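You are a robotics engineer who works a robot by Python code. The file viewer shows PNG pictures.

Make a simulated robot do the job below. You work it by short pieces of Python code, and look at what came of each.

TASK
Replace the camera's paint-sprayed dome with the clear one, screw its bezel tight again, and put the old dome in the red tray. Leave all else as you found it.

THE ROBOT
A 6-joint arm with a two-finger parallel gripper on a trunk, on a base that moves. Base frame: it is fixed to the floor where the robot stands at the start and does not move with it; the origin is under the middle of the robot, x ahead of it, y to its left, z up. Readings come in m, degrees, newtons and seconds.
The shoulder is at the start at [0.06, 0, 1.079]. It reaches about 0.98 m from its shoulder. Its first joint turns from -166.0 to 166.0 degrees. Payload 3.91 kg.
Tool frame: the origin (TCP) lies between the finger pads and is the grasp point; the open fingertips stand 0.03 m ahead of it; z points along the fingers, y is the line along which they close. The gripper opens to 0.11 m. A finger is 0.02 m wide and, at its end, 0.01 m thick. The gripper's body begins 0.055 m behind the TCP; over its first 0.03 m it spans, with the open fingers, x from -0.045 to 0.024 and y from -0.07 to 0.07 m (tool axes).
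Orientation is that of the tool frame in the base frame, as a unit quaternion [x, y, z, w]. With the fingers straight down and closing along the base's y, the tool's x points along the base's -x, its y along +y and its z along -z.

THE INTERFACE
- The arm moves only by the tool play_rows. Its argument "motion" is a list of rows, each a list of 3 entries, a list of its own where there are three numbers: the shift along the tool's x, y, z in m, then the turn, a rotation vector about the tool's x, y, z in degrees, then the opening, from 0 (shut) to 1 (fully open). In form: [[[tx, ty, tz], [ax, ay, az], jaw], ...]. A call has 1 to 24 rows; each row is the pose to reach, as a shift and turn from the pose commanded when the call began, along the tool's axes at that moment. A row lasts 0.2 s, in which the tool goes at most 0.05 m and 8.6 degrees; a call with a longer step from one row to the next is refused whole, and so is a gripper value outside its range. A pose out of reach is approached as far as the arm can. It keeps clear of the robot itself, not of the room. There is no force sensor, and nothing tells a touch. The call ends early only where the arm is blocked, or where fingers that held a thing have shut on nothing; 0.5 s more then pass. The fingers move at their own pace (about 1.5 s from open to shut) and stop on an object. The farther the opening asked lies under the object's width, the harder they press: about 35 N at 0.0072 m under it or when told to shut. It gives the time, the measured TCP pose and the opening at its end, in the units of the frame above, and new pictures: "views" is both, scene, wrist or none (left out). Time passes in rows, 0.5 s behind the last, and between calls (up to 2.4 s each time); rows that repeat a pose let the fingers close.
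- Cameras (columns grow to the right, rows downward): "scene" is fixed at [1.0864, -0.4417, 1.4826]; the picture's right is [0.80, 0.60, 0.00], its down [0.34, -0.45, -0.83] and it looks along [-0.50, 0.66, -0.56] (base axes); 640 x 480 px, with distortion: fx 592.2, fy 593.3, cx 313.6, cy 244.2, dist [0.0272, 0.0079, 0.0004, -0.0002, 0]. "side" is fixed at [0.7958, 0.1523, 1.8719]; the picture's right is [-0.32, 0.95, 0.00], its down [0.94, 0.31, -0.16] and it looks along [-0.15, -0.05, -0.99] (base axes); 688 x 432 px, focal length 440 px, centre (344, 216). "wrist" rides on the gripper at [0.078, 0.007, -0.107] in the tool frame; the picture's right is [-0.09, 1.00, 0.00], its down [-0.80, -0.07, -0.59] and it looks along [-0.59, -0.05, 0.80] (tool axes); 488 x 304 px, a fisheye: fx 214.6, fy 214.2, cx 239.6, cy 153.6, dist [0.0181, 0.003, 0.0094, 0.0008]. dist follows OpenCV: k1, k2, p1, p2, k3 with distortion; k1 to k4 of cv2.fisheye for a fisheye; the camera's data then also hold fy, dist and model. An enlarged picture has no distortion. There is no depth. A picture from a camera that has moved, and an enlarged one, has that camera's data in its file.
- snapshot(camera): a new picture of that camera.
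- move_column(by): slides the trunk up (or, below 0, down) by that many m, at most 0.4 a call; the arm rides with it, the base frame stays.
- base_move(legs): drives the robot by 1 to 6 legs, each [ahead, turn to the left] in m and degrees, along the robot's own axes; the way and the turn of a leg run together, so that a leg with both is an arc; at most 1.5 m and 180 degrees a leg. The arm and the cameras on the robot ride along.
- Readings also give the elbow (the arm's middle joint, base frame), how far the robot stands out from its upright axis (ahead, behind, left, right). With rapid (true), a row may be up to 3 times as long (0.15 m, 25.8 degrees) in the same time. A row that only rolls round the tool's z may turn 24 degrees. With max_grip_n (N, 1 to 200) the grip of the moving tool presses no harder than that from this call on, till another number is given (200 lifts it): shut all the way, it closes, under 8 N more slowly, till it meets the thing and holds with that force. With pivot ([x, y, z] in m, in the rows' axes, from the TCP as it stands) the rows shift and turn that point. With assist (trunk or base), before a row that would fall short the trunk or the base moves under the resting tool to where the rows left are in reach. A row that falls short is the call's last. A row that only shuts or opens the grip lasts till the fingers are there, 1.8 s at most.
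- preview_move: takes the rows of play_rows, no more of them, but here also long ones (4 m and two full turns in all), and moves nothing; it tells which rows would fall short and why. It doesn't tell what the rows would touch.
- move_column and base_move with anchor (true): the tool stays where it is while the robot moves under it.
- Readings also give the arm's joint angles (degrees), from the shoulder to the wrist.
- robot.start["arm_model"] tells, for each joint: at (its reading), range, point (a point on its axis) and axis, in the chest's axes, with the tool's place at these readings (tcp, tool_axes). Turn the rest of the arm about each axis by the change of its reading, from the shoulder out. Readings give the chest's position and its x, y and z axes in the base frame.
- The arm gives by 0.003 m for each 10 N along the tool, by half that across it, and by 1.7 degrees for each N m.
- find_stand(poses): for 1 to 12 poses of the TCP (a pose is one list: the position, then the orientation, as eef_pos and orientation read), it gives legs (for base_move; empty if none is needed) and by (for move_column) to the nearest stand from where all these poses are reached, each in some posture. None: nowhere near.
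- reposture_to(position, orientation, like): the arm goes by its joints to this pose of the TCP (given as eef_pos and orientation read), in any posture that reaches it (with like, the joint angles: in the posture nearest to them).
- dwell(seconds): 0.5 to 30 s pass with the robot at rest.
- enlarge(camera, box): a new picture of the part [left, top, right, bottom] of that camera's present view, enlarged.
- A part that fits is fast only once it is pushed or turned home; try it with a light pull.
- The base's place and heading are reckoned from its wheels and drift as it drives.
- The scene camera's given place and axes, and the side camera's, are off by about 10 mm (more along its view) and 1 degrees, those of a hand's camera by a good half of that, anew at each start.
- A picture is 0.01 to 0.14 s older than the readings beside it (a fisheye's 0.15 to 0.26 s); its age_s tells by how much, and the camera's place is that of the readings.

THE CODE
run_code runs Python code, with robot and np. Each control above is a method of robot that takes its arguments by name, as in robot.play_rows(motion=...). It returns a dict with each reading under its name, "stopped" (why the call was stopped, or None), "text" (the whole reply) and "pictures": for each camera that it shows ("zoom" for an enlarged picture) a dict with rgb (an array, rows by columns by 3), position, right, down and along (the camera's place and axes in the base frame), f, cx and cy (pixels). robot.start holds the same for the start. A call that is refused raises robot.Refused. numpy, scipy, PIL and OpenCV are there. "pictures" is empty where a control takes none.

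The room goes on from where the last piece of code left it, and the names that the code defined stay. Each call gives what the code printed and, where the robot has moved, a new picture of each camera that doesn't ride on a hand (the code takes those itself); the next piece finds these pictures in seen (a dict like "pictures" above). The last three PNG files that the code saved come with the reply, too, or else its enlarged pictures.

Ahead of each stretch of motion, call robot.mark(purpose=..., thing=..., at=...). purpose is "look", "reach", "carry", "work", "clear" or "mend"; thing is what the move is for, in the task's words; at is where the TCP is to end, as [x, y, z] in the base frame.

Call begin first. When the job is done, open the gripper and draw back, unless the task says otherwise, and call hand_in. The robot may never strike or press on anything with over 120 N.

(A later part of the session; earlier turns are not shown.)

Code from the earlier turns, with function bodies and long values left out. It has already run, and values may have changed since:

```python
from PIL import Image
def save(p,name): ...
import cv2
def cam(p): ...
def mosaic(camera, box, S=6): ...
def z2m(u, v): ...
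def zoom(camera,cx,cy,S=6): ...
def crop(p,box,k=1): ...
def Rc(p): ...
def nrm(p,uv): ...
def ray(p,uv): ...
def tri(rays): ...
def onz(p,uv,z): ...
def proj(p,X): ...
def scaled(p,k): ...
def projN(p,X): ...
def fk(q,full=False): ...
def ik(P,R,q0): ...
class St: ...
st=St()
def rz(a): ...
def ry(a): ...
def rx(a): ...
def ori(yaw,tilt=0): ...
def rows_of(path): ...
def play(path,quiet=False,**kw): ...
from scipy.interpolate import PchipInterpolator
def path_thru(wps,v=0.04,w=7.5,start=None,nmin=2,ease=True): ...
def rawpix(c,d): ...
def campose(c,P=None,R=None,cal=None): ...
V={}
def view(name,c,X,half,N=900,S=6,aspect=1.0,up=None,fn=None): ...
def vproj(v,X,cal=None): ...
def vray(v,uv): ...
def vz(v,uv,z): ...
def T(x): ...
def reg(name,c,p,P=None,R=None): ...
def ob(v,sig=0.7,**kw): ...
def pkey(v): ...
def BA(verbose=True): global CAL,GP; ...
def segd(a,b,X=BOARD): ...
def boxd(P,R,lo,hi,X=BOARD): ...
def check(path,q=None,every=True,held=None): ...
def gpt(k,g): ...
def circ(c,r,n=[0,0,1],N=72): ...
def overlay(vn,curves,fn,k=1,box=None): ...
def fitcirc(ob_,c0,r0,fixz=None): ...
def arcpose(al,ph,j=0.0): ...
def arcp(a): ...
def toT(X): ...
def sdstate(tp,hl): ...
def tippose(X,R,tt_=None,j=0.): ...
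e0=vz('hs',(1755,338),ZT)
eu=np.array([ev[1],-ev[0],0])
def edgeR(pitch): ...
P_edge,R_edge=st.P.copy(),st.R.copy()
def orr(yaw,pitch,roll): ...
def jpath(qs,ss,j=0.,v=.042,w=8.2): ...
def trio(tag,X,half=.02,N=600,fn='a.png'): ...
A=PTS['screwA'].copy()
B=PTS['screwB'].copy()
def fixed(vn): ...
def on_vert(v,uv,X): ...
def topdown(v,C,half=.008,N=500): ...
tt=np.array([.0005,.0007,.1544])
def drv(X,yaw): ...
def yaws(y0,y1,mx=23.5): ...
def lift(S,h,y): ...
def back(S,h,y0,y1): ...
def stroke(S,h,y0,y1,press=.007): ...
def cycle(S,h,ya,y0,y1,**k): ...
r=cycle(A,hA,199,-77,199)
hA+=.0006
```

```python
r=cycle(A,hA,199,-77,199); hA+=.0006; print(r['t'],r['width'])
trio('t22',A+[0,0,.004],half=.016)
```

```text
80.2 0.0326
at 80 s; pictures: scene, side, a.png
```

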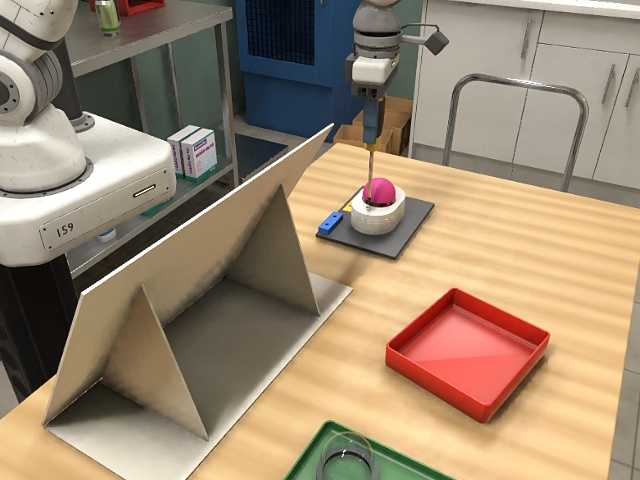

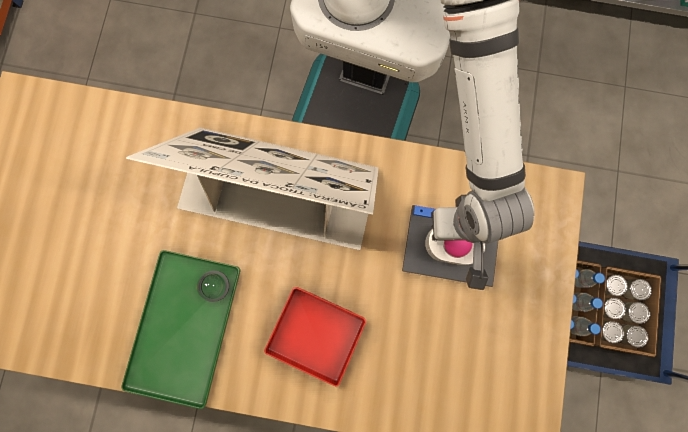

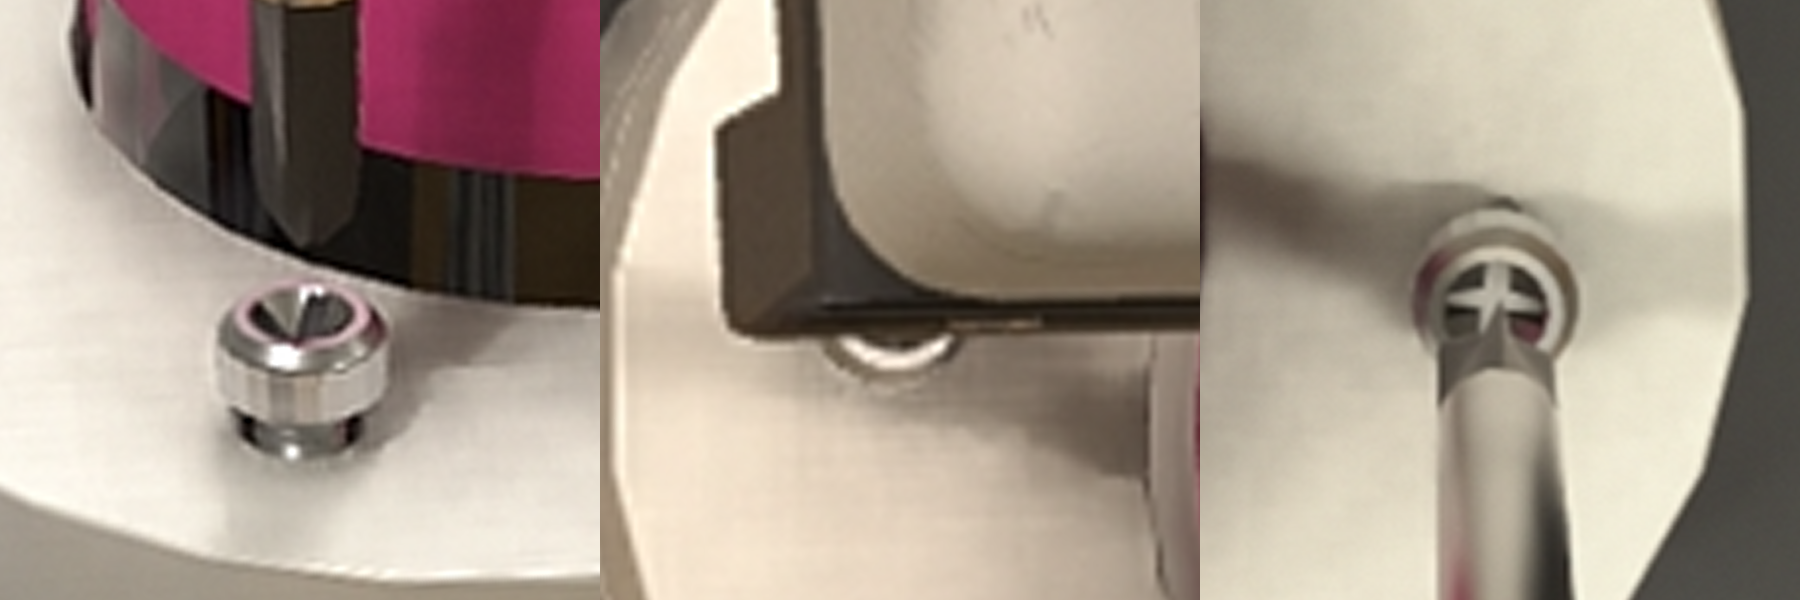

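```python
r=cycle(A,hA,199,-77,199); hA+=.0006; print(r['t'],r['width'])
trio('t23',A+[0,0,.004],half=.016)
tm=V['t20sc']['rgb'][300:425,225:385]
def rise(vn):
    m_=cv2.matchTemplate(V[vn]['rgb'],tm,cv2.TM_CCOEFF_NORMED); y,x=np.unravel_index(m_.argmax(),m_.shape); return x-225,300-y,round(float(m_.max()),2)
print([rise(k+'sc') for k in ('t18','t19','t20','t21','t22','t23')], vproj('t20sc',A)-vproj('t20sc',A+[0,0,.0006]))
```

```text
86.9 0.0326
[(np.int64(1), np.int64(-20), 0.92), (np.int64(1), np.int64(-10), 0.97), (np.int64(0), np.int64(0), 1.0), (np.int64(0), np.int64(10), 0.97), (np.int64(0), np.int64(19), 0.95), (np.int64(0), np.int64(28), 0.91)] [0.     9.6732]
at 87 s; pictures: scene, side, a.png
```

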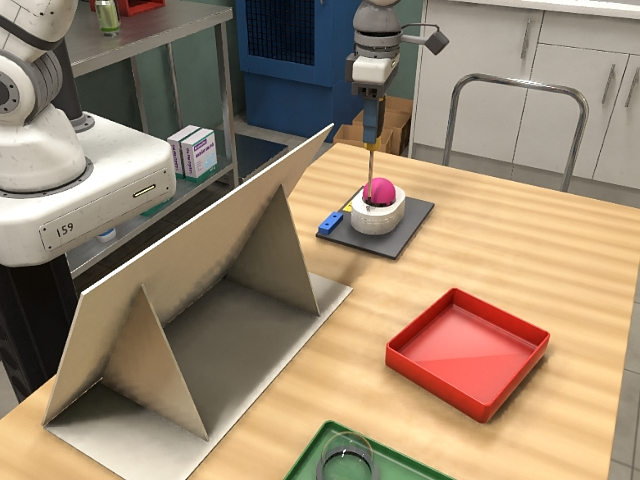

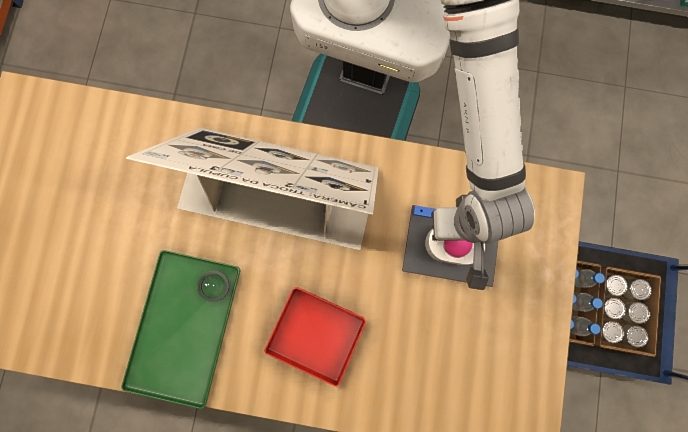

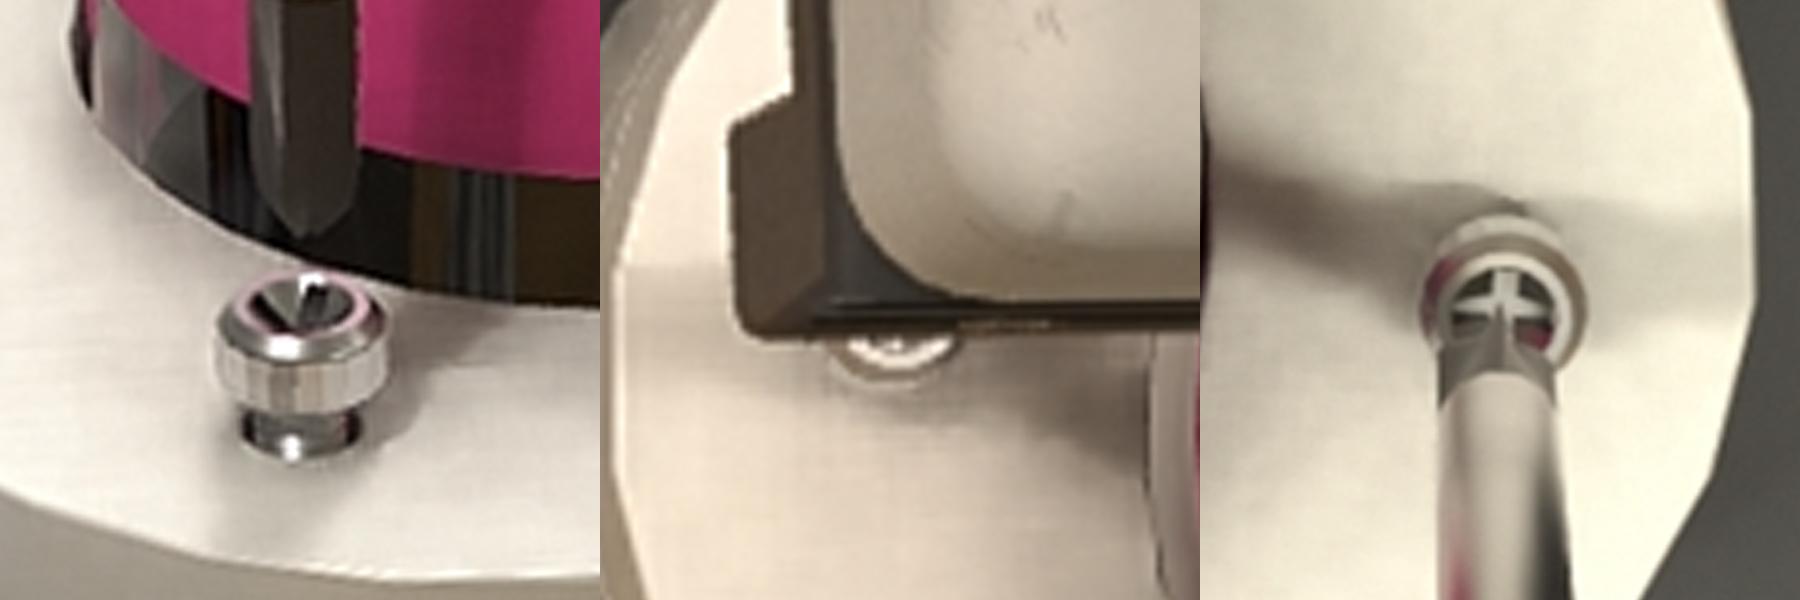

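```python
tm=V['t23sc']['rgb'][272:405,225:385]
def rise(vn):
    m_=cv2.matchTemplate(V[vn]['rgb'],tm,cv2.TM_CCOEFF_NORMED); y,x=np.unravel_index(m_.argmax(),m_.shape); return int(x-225),int(272-y),round(float(m_.max()),2)
last=0
for k in range(4):
    r=cycle(A,hA,199,-77,199); hA+=.0006
    trio('t24_%d'%k,A+[0,0,.004],half=.016,fn='abc'[k%3]+'.png'); x,y,c=rise('t24_%dsc'%k); print(k,r['t'],hA,x,y,c)
    if abs(x)>2 or abs(y-last-9.7)>1.8 or c<.88: break
    last=y
```

```text
0 93.6 0.0042 1 9 0.91
1 100.3 0.0048 -5 7 0.88
at 100 s; pictures: scene, side, a.png, b.png
```

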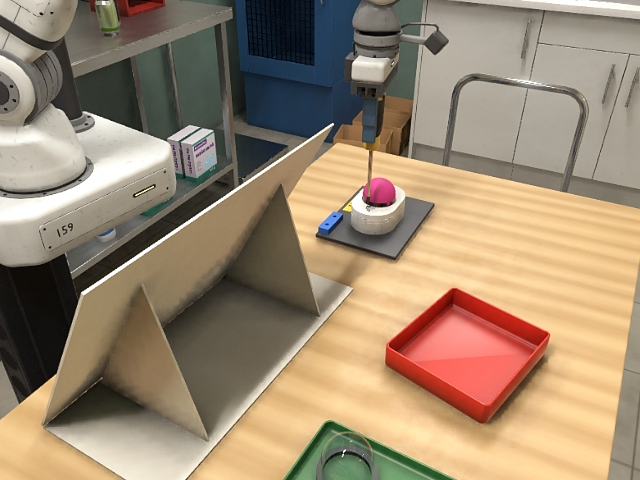

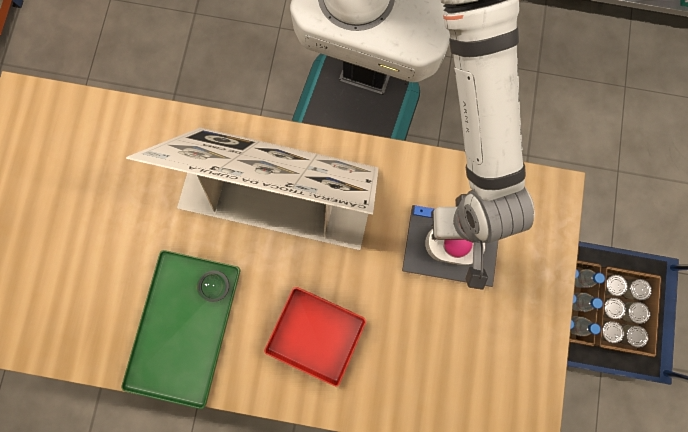

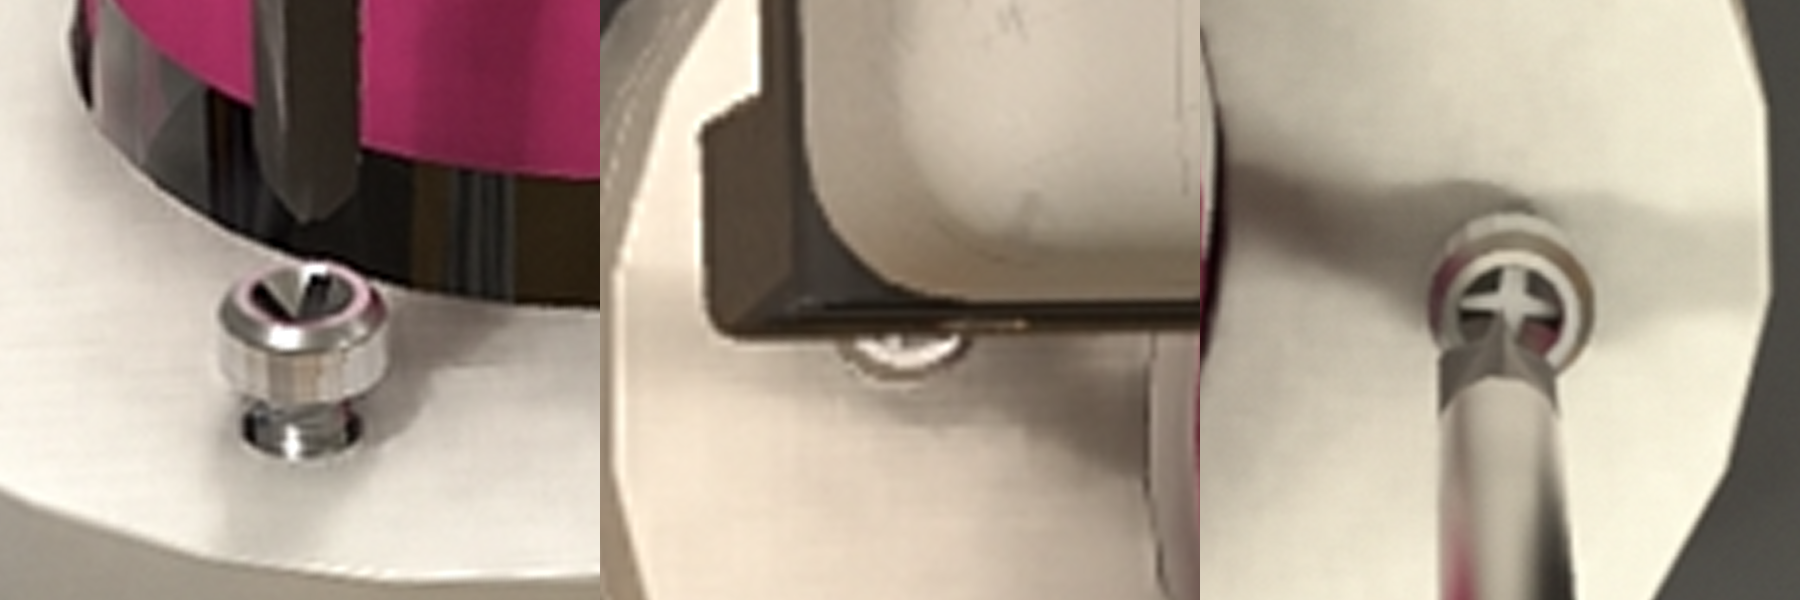

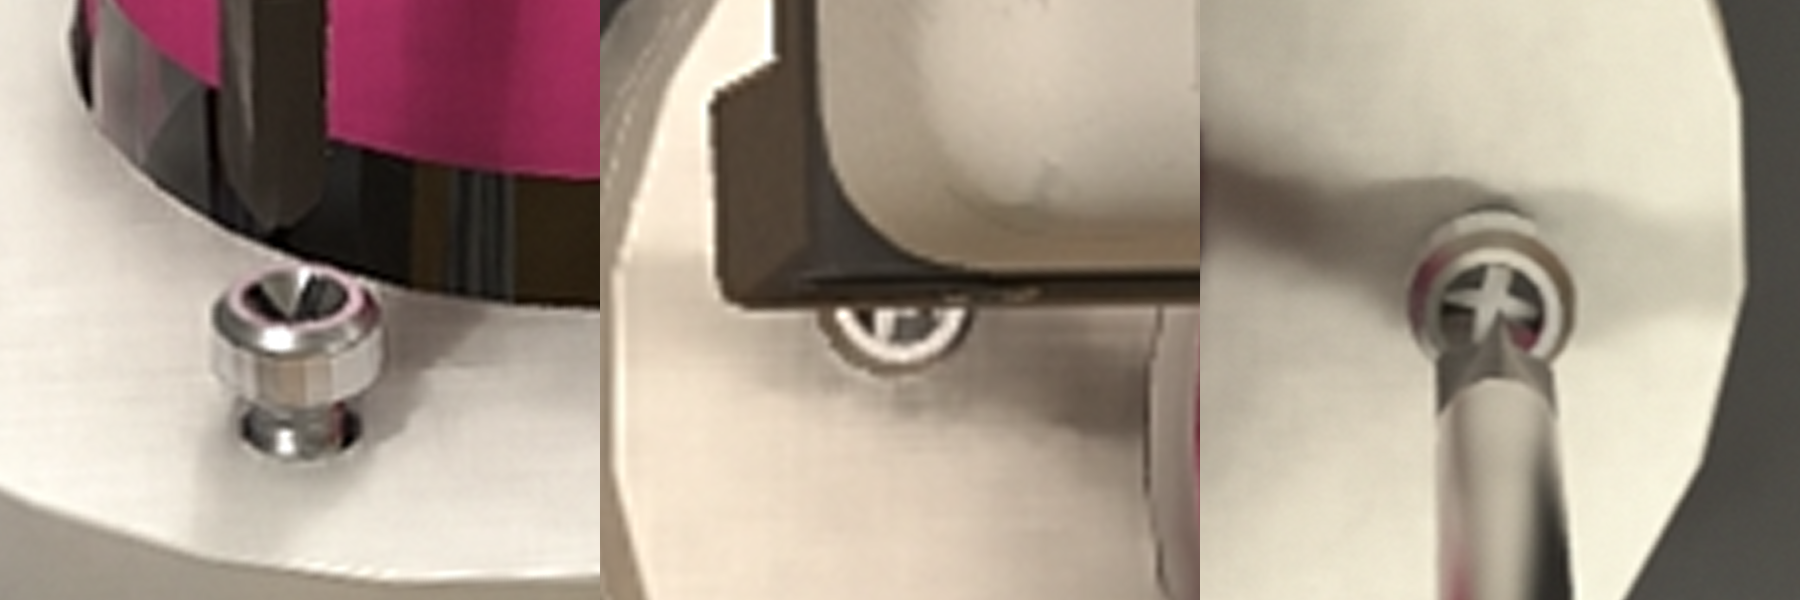

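```python
def hop(S0,h0,y0,S1,h1,y1):
    ys=yaws(y0,y1); n=len(ys); u_=np.arange(1,n+1)/n
    f=PchipInterpolator([0,.22,.36,.5,.64,.78,.93,1],np.array([S0+[0,0,h0],S0+[0,0,.035],S0*.8+S1*.2+[0,0,.048],(S0+S1)/2+[0,0,.052],S0*.2+S1*.8+[0,0,.048],S1+[0,0,.035],S1+[0,0,h1+.004],S1+[0,0,h1]]))
    return [drv(f(a),y) for a,y in zip(u_,ys)]
pa=hop(A,hA+.003,199,B,.004,-71)
robot.mark(purpose='reach',thing='bezel screw',at=pa[-1][0].tolist())
r=play(pa)
trio('t25',B+[0,0,.004],half=.016); view('g25c','scene',B+[0,0,.02],.06,N=800,up=[0,0,1],fn='b.png')
```

```text
Traceback (most recent call last):
  File "code52", line 7, in <module>
    r=play(pa)
  File "code9", line 33, in play
    r=robot.play_rows(motion=rows_of(ch),**kw)
Refused: row 1 steps farther than a row can; nothing moved
at 100 s; pictures: scene, side
```

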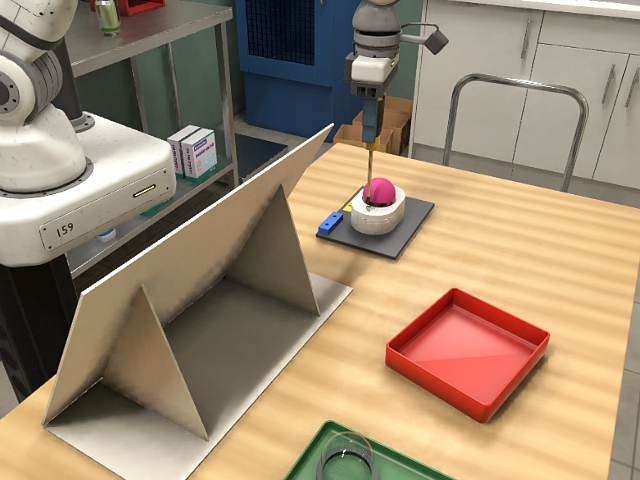

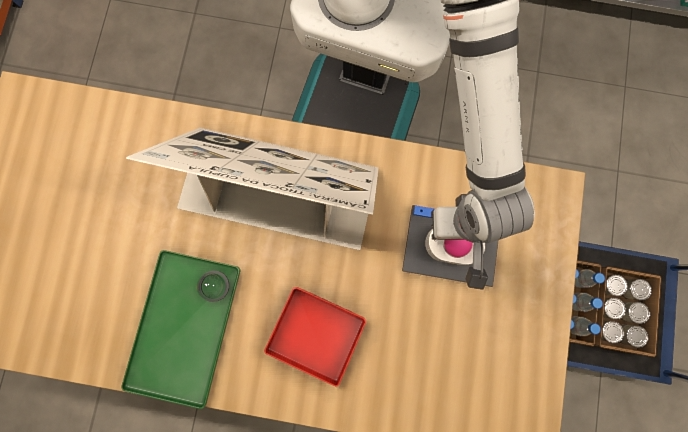

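```python
pa=hop(A,hA+.003,199,B,.005,-71)+[drv(B+[0,0,.004],-71)]
r=play(pa,rapid=True)
trio('t25',B+[0,0,.004],half=.016); view('g25c','scene',B+[0,0,.02],.06,N=800,up=[0,0,1],fn='b.png')
```

```text
t 103.4 cmd [0.6236 0.4135 1.1134] err mm [ 2.9 -0.8 -0.6] deg [ 0.07  0.09 -0.04] w 0.0326 q [-44.2, 34.9, 0.0, 87.6, 0.2, 57.6, 115.0] trunk 0.006
at 103 s; pictures: scene, side, a.png, b.png
```

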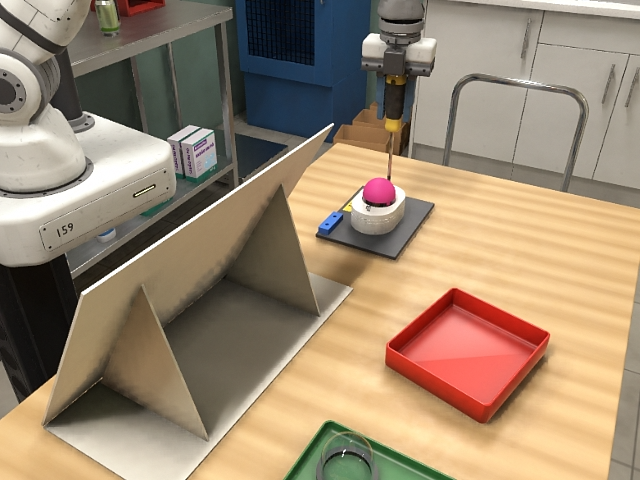

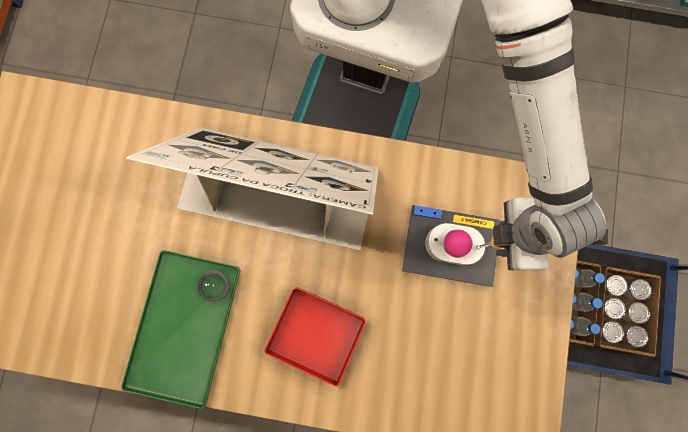

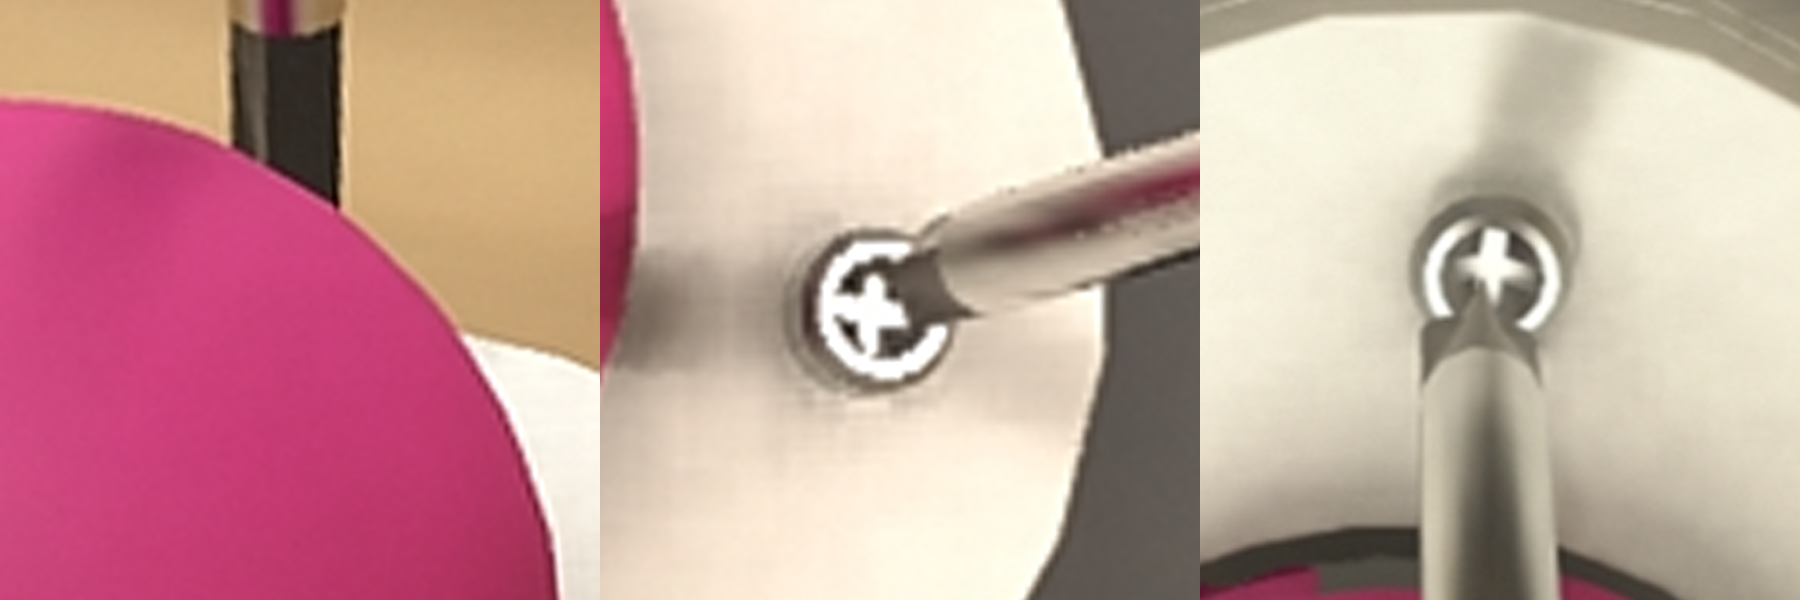

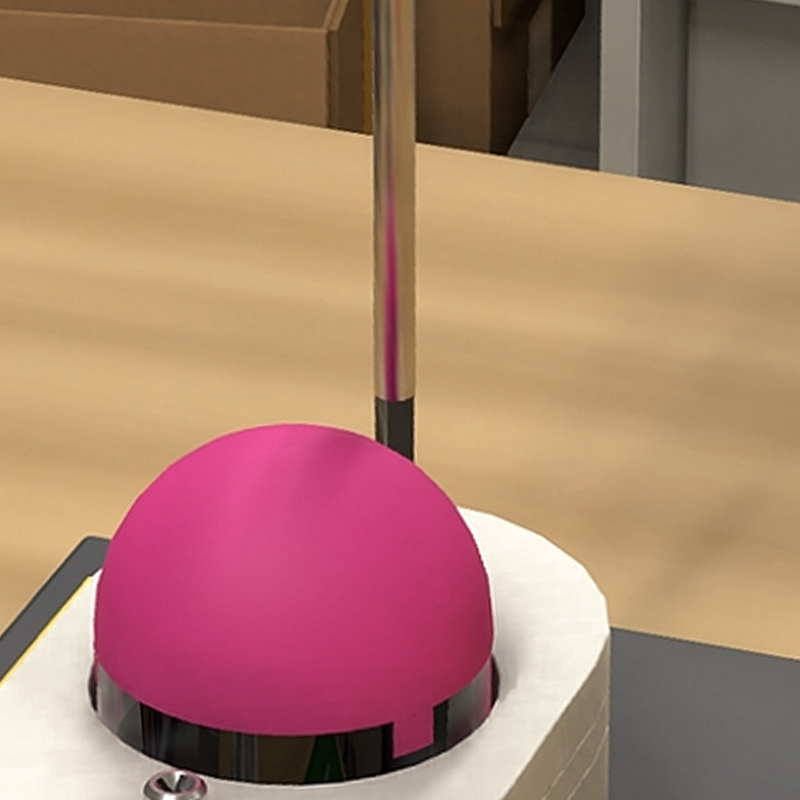

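```python
off=np.array([.0002,.0001,-.0002]); hB=0
robot.mark(purpose='work',thing='bezel screw',at=drv(B,199)[0].tolist())
r=play([drv(B+[0,0,.0015],-76)]+stroke(B,0,-76,199)[:2]+[drv(B+[0,0,-.007],-72)]+stroke(B,0,-72,199)[2:]+lift(B,.0006,199)); hB=.0006
trio('t26',B+[0,0,.004],half=.016)
print(vproj('t26si',B),vproj('t26si',B+[0,0,.0006]),vproj('t26si',B+[0,0,.0042]))
```

```text
t 107.6 cmd [0.6239 0.4149 1.113 ] err mm [ 2.8 -1.1 -0.9] deg [ 0.26 -0.19 -0.24] w 0.0326 q [-44.3, 35.0, 0.0, 87.5, 0.2, 57.2, -154.6] trunk 0.006
[277.6137 306.5595] [280.9605 305.5789] [301.1239 299.6707]
at 108 s; pictures: scene, side, a.png
```

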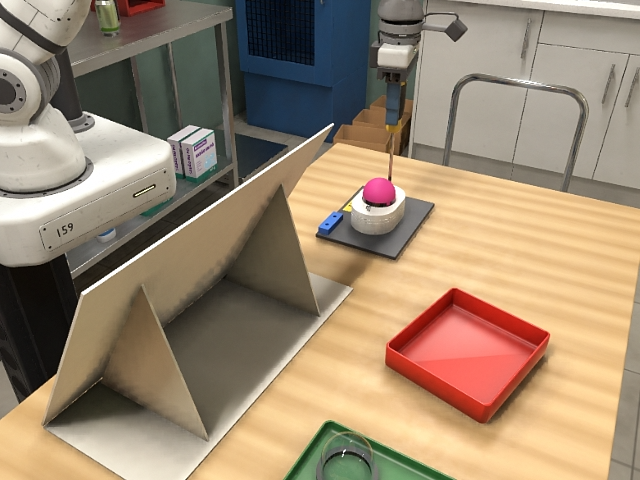

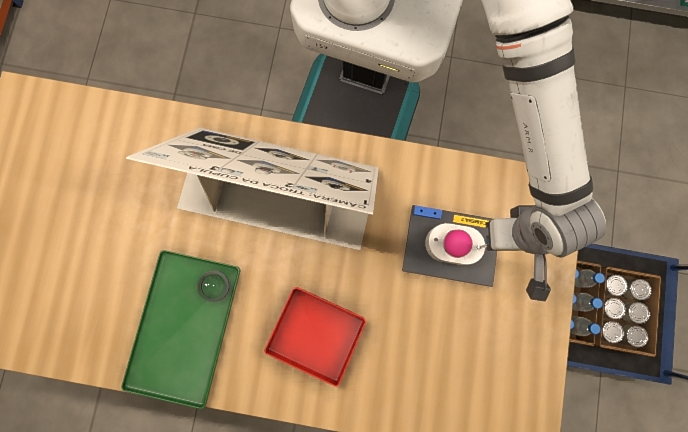

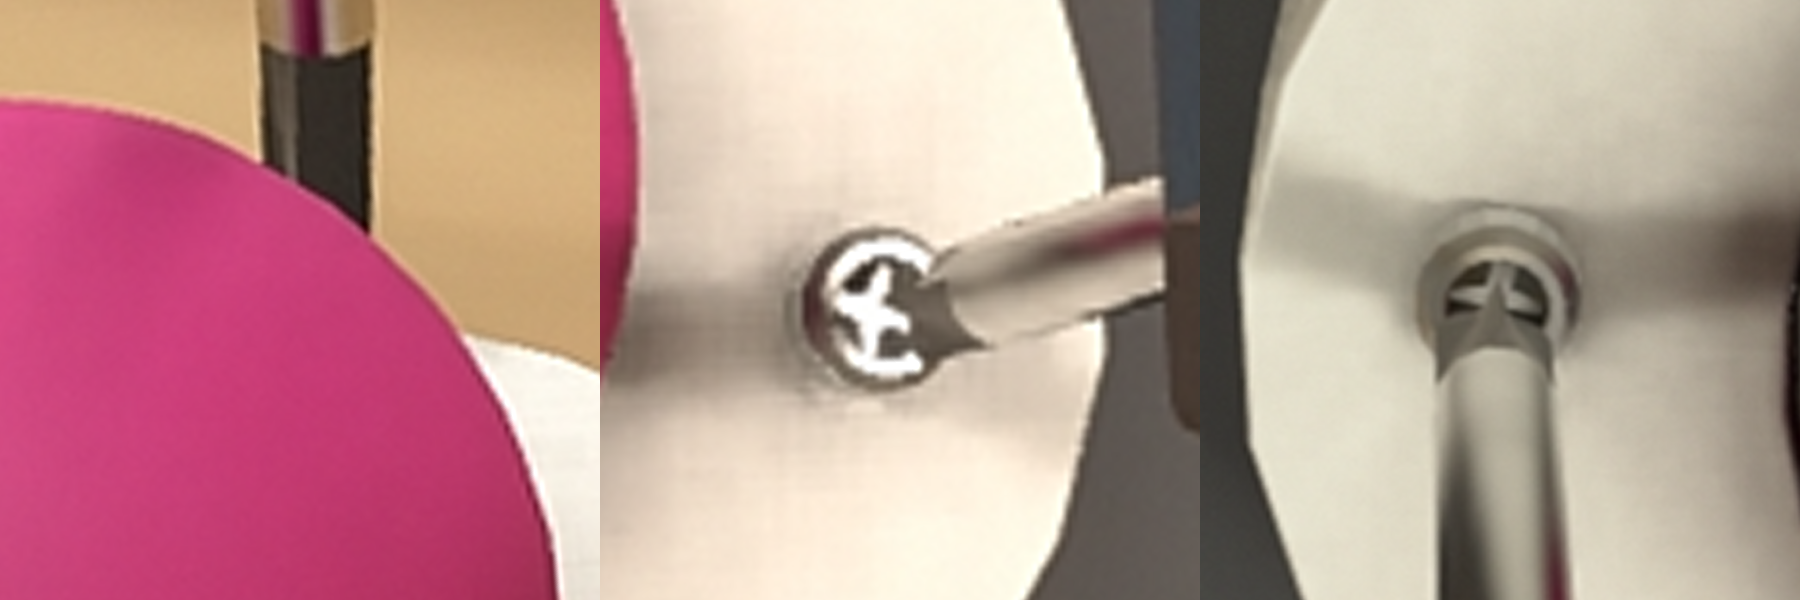

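```python
off=np.array([.0004,.0002,-.0002]); ims=[V['t25si']['rgb'],V['t26si']['rgb']]; imw=[V['t25wr']['rgb'],V['t26wr']['rgb']]
def strip(ls,fn): Image.fromarray(np.vstack([np.hstack([i[150:450,150:450] for i in l]) for l in ls])).save(fn)
for k in range(3):
    r=cycle(B,hB,199,-77,199); hB+=.0006
    ims.append(view('x','side',B+[0,0,.004],.016,N=600)['rgb']); imw.append(view('x','wrist',B+[0,0,.004],.016,N=600)['rgb']); print(r['t'],r['width'])
strip([ims,imw],'a.png')
```

```text
114.3 0.0327
120.9 0.0327
127.8 0.0327
at 128 s; pictures: scene, side, a.png
```

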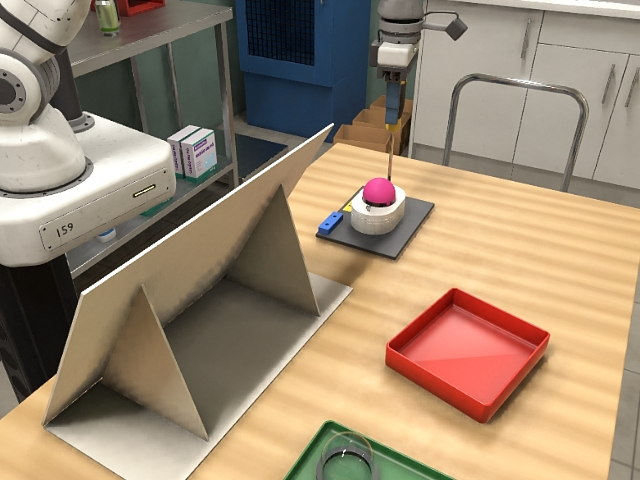

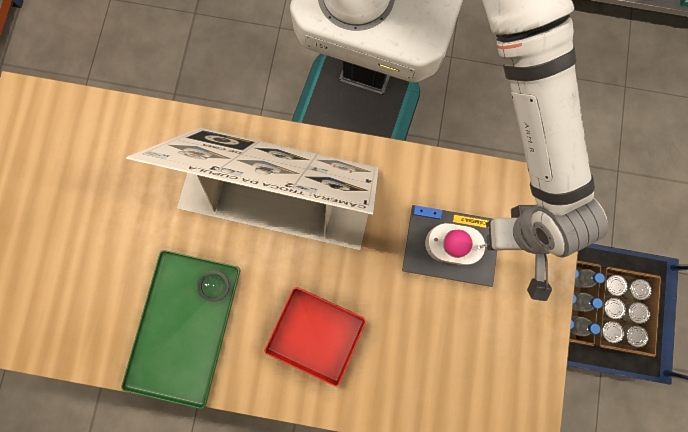

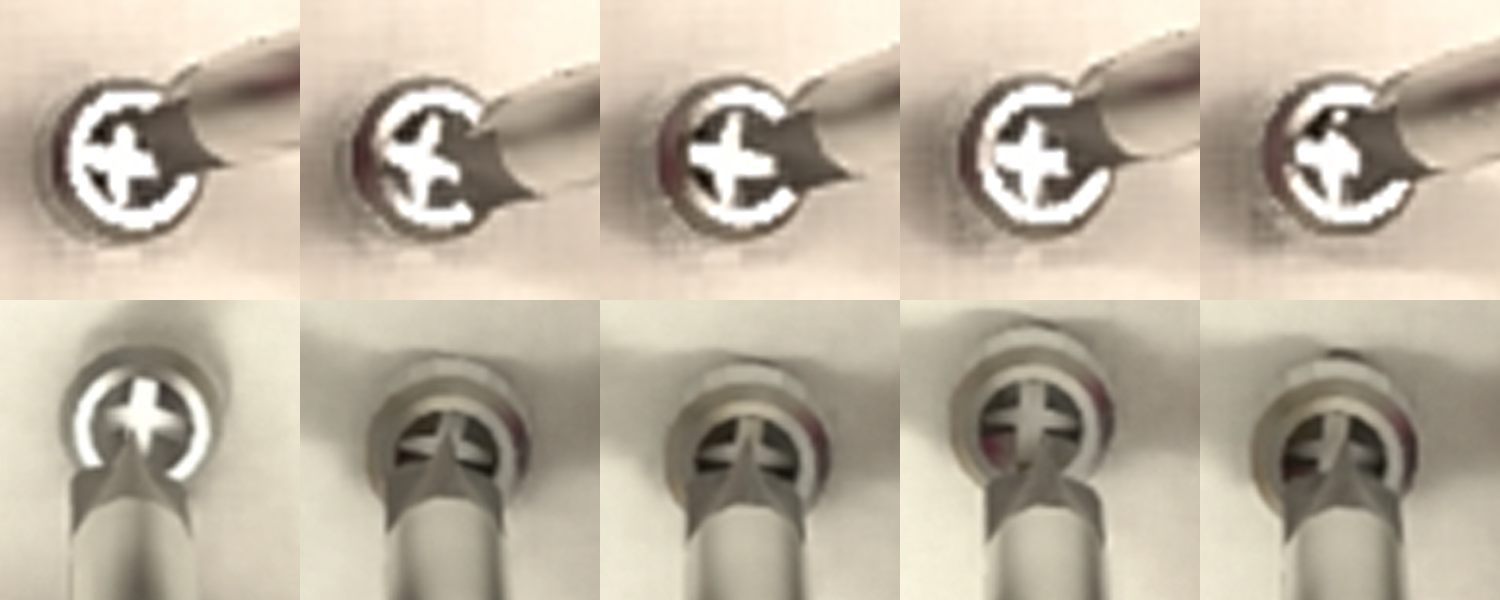

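```python
for k in range(4):
    r=cycle(B,hB,199,-77,199); hB+=.0006
    ims.append(view('x','side',B+[0,0,.004],.016,N=600)['rgb']); imw.append(view('x','wrist',B+[0,0,.004],.016,N=600)['rgb']); print(r['t'],r['width'])
strip([ims[4:],imw[4:]],'a.png')
view('g27c','scene',(A+B)/2+[0,0,-.005],.065,N=1100,up=[0,0,1],fn='b.png'); view('w27','wrist',T([0,0,.03]),0.07,N=1000,S=4,fn='c.png')
```

```text
134.6 0.0327
141.2 0.0327
148.1 0.0327
154.6 0.0327
at 155 s; pictures: scene, side, a.png, b.png, c.png
```

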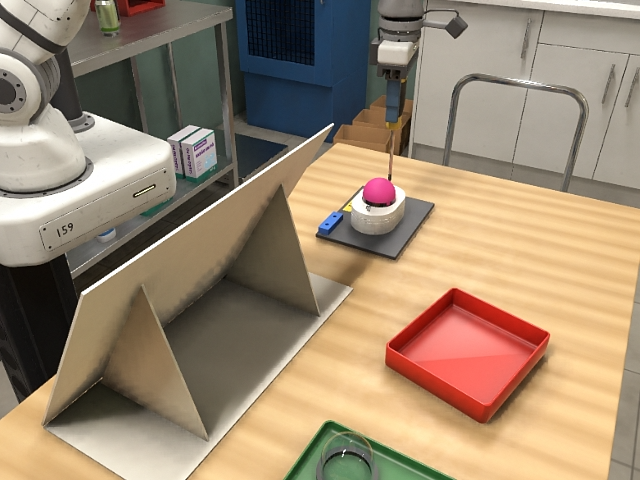

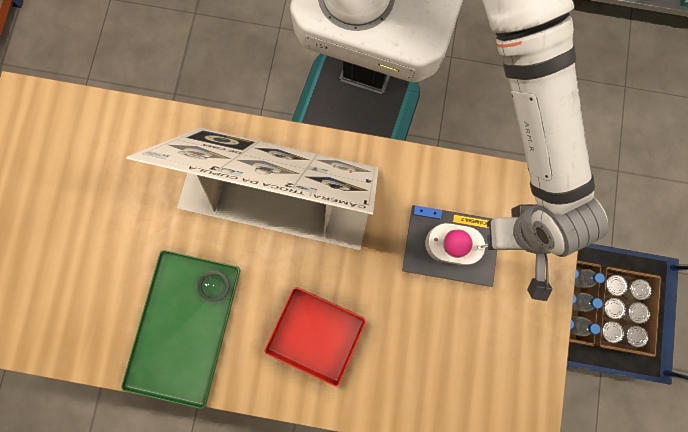

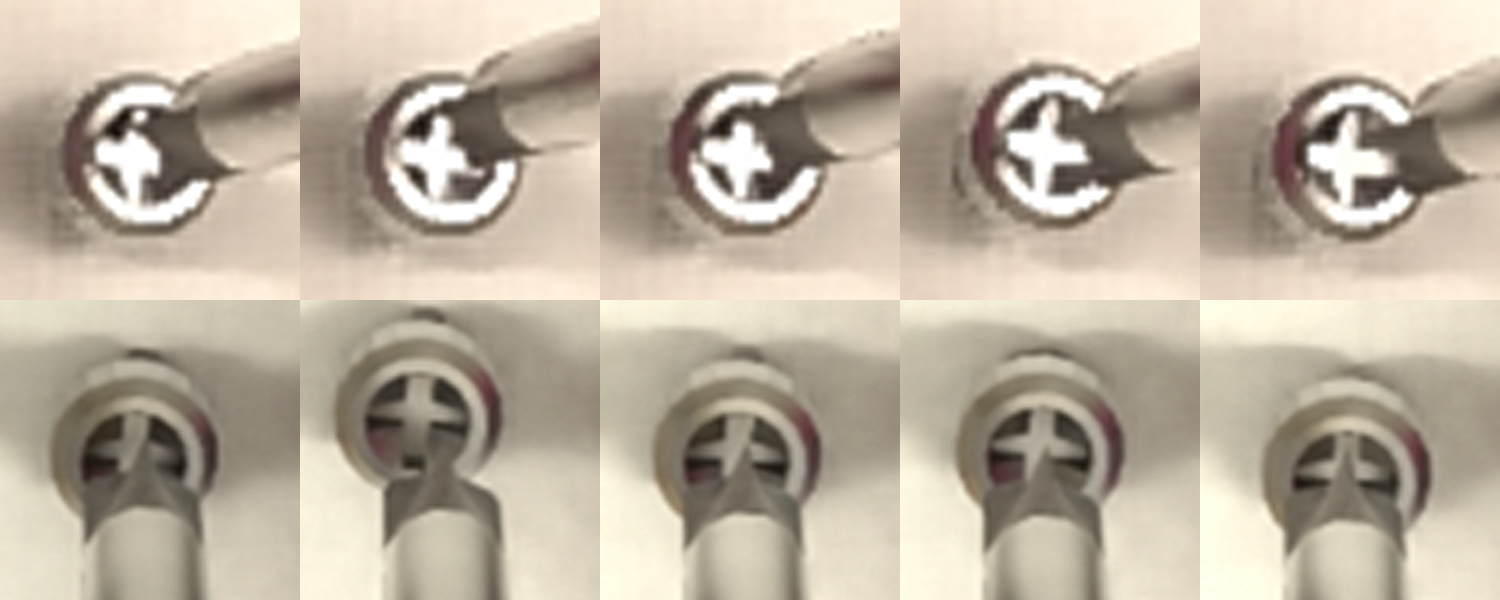

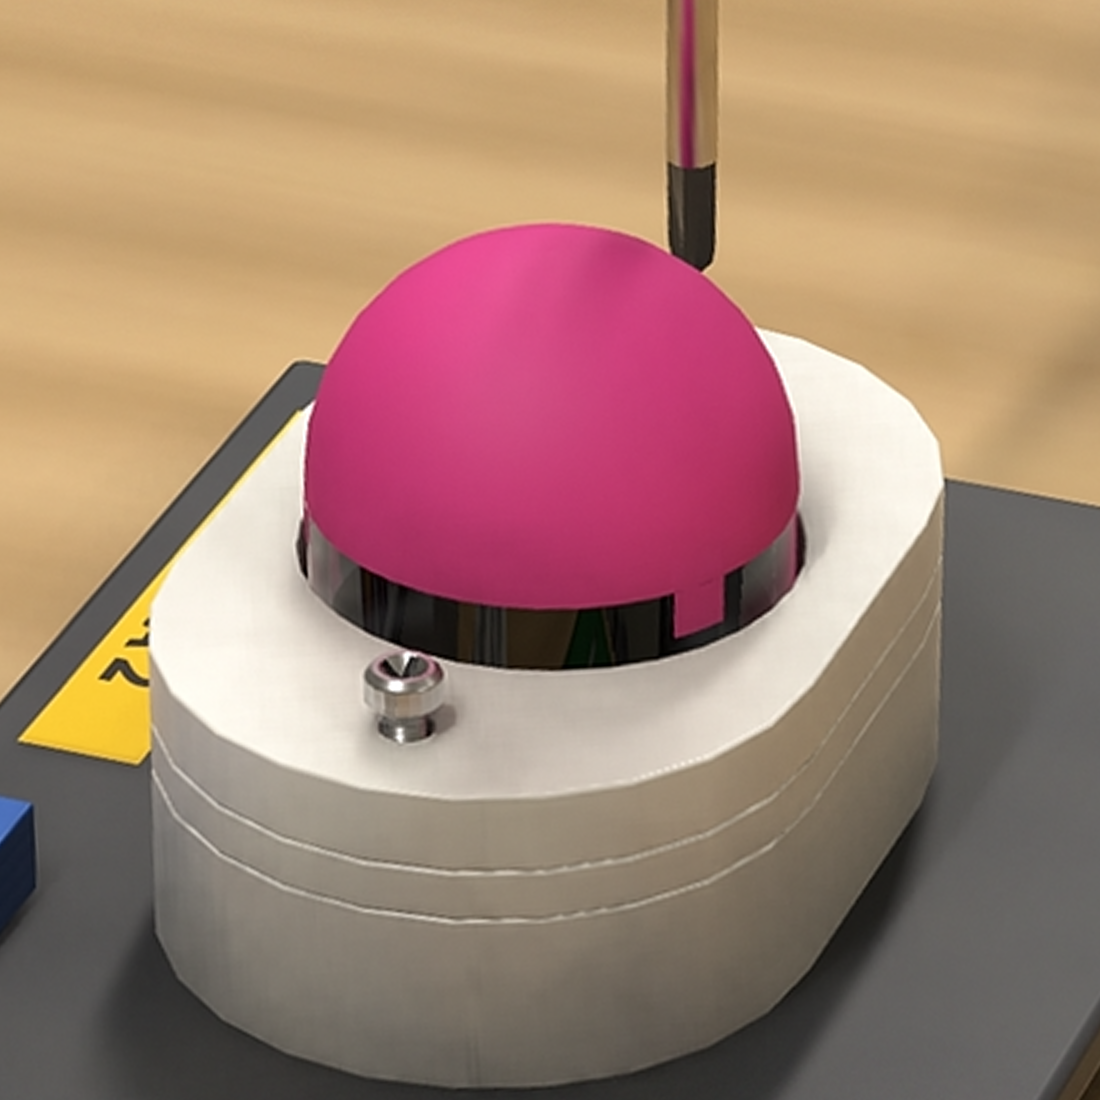

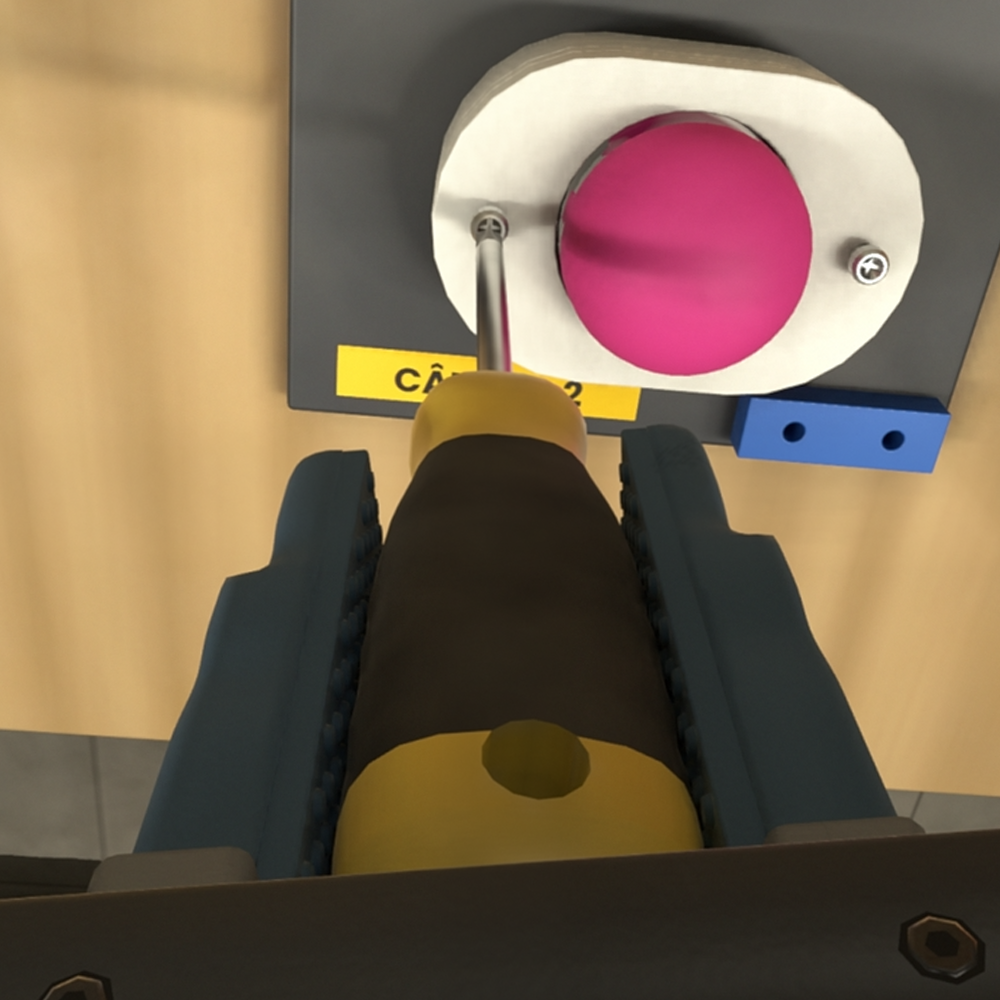

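```python
q0,_=ik(st.P,st.R,st.q); q1,_=ik(st.P+[0,.003,.022],st.R,q0)
qe,_=ik(P_edge,R_edge,[-87,70,0,97,-100,84,-13]); qe1,_=ik(P_edge+[0,0,.04],R_edge,qe)
pE=path_thru([(st.P+[-.002,.003,.02],ori(198),0.),([.56,.48,1.115],ori(194,-32),0.),([.47,.53,1.035],ori(190,-66),0.),(P_edge+[0,0,.04],R_edge@ry(-3),0.),(P_edge+[0,0,.008],R_edge,0.)],v=.04,w=8.3)
pE+=[(P_edge+[0,0,.003],R_edge,0.),(P_edge+[0,0,.0003],R_edge,0.)]
q=check(pE,held=(np.zeros(3),tt)); print(np.array([np.r_[P+R@tt,(P+R@[-.046,0,-.055]-e0)@eu,(P+R@[-.046,0,-.055])[2]] for P,R,j in pE]))
print(robot.preview_move(motion=rows_of(pE))['text'])
```

```text
[0.623 0.416 1.131] [ -45.   34.   86.   -0.   60. -154.] fore,wrist,upper,hand,held,ik [0.297 0.254 0.41  0.166 0.248 0.   ]
[0.617 0.424 1.136] [ -46.   32.   89.   -3.   55. -149.] fore,wrist,upper,hand,held,ik [0.308 0.263 0.42  0.177 0.256 0.   ]
[0.603 0.439 1.133] [ -50.   30.   95.  -10.   46. -140.] fore,wrist,upper,hand,held,ik [0.321 0.28  0.42  0.195 0.273 0.   ]
[0.586 0.457 1.126] [ -54.   28.   99.  -22.   38. -126.] fore,wrist,upper,hand,held,ik [0.34  0.302 0.42  0.217 0.293 0.   ]
[0.567 0.474 1.118] [ -59.   28.  103.  -38.   33. -106.] fore,wrist,upper,hand,held,ik [0.362 0.324 0.42  0.238 0.313 0.   ]
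[0.549 0.488 1.109] [-64.  29. 106. -58.  33. -83.] fore,wrist,upper,hand,held,ik [0.386 0.343 0.42  0.257 0.329 0.   ]
[0.527 0.503 1.094] [-68.  32. 109. -75.  37. -62.] fore,wrist,upper,hand,held,ik [0.41  0.363 0.42  0.277 0.346 0.   ]
[0.505 0.516 1.074] [-73.  36. 110. -87.  45. -46.] fore,wrist,upper,hand,held,ik [0.431 0.382 0.42  0.294 0.362 0.   ]
[0.483 0.526 1.052] [-78.  41. 110. -94.  54. -34.] fore,wrist,upper,hand,held,ik [0.447 0.396 0.42  0.307 0.374 0.   ]
[0.463 0.531 1.026] [-81.  47. 109. -98.  63. -26.] fore,wrist,upper,hand,held,ik [0.456 0.405 0.42  0.314 0.382 0.   ]
[0.443 0.535 0.994] [-85.  54. 106. -99.  72. -20.] fore,wrist,upper,hand,held,ik [0.459 0.41  0.42  0.318 0.386 0.   ]
[0.431 0.536 0.958] [-87.  63. 102. -99.  80. -16.] fore,wrist,upper,hand,held,ik [0.458 0.41  0.42  0.321 0.388 0.   ]
[0.431 0.536 0.932] [ -87.   67.   99. -100.   83.  -14.] fore,wrist,upper,hand,held,ik [0.453 0.407 0.42  0.32  0.388 0.   ]
[0.431 0.536 0.922] [ -87.   69.   98. -100.   84.  -13.] fore,wrist,upper,hand,held,ik [0.452 0.407 0.42  0.32  0.387 0.   ]
[0.431 0.536 0.917] [ -87.   70.   97. -100.   84.  -13.] fore,wrist,upper,hand,held,ik [0.451 0.407 0.42  0.32  0.387 0.   ]
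[0.431 0.536 0.915] [ -87.   70.   97. -100.   84.  -13.] fore,wrist,upper,hand,held,ik [0.451 0.407 0.419 0.32  0.387 0.   ]
n 16 min clear [0.297 0.254 0.41  0.166 0.248] ik 0.0 qmin [ -87.   28.   86. -100.   33. -154.] qmax [-45.  70. 110.  -0.  84. -13.]
[[ 0.6235  0.4158  0.9767  0.1729  1.1861]
 [ 0.6306  0.4276  0.9827  0.1631  1.1871]
 [ 0.6376  0.448   0.9822  0.1456  1.1757]
 [ 0.6399  0.4708  0.9822  0.1255  1.1611]
 [ 0.64    0.4921  0.9834  0.1052  1.1442]
 [ 0.6392  0.509   0.9854  0.0859  1.1252]
 [ 0.6341  0.525   0.9845  0.0653  1.1005]
 [ 0.6258  0.5393  0.9812  0.0448  1.0712]
 [ 0.616   0.5498  0.9763  0.026   1.0387]
 [ 0.6053  0.5549  0.9699  0.0095  1.0034]
 [ 0.5909  0.557   0.9562 -0.007   0.9628]
 [ 0.583   0.5569  0.9393 -0.0139  0.9185]
 [ 0.5837  0.5568  0.9211 -0.012   0.89  ]
 [ 0.5838  0.5568  0.9139 -0.0114  0.8795]
 [ 0.5838  0.5568  0.9089 -0.0114  0.8745]
 [ 0.5838  0.5568  0.9062 -0.0114  0.8718]]
every row is in reach
at 155 s; pictures: scene, side
```

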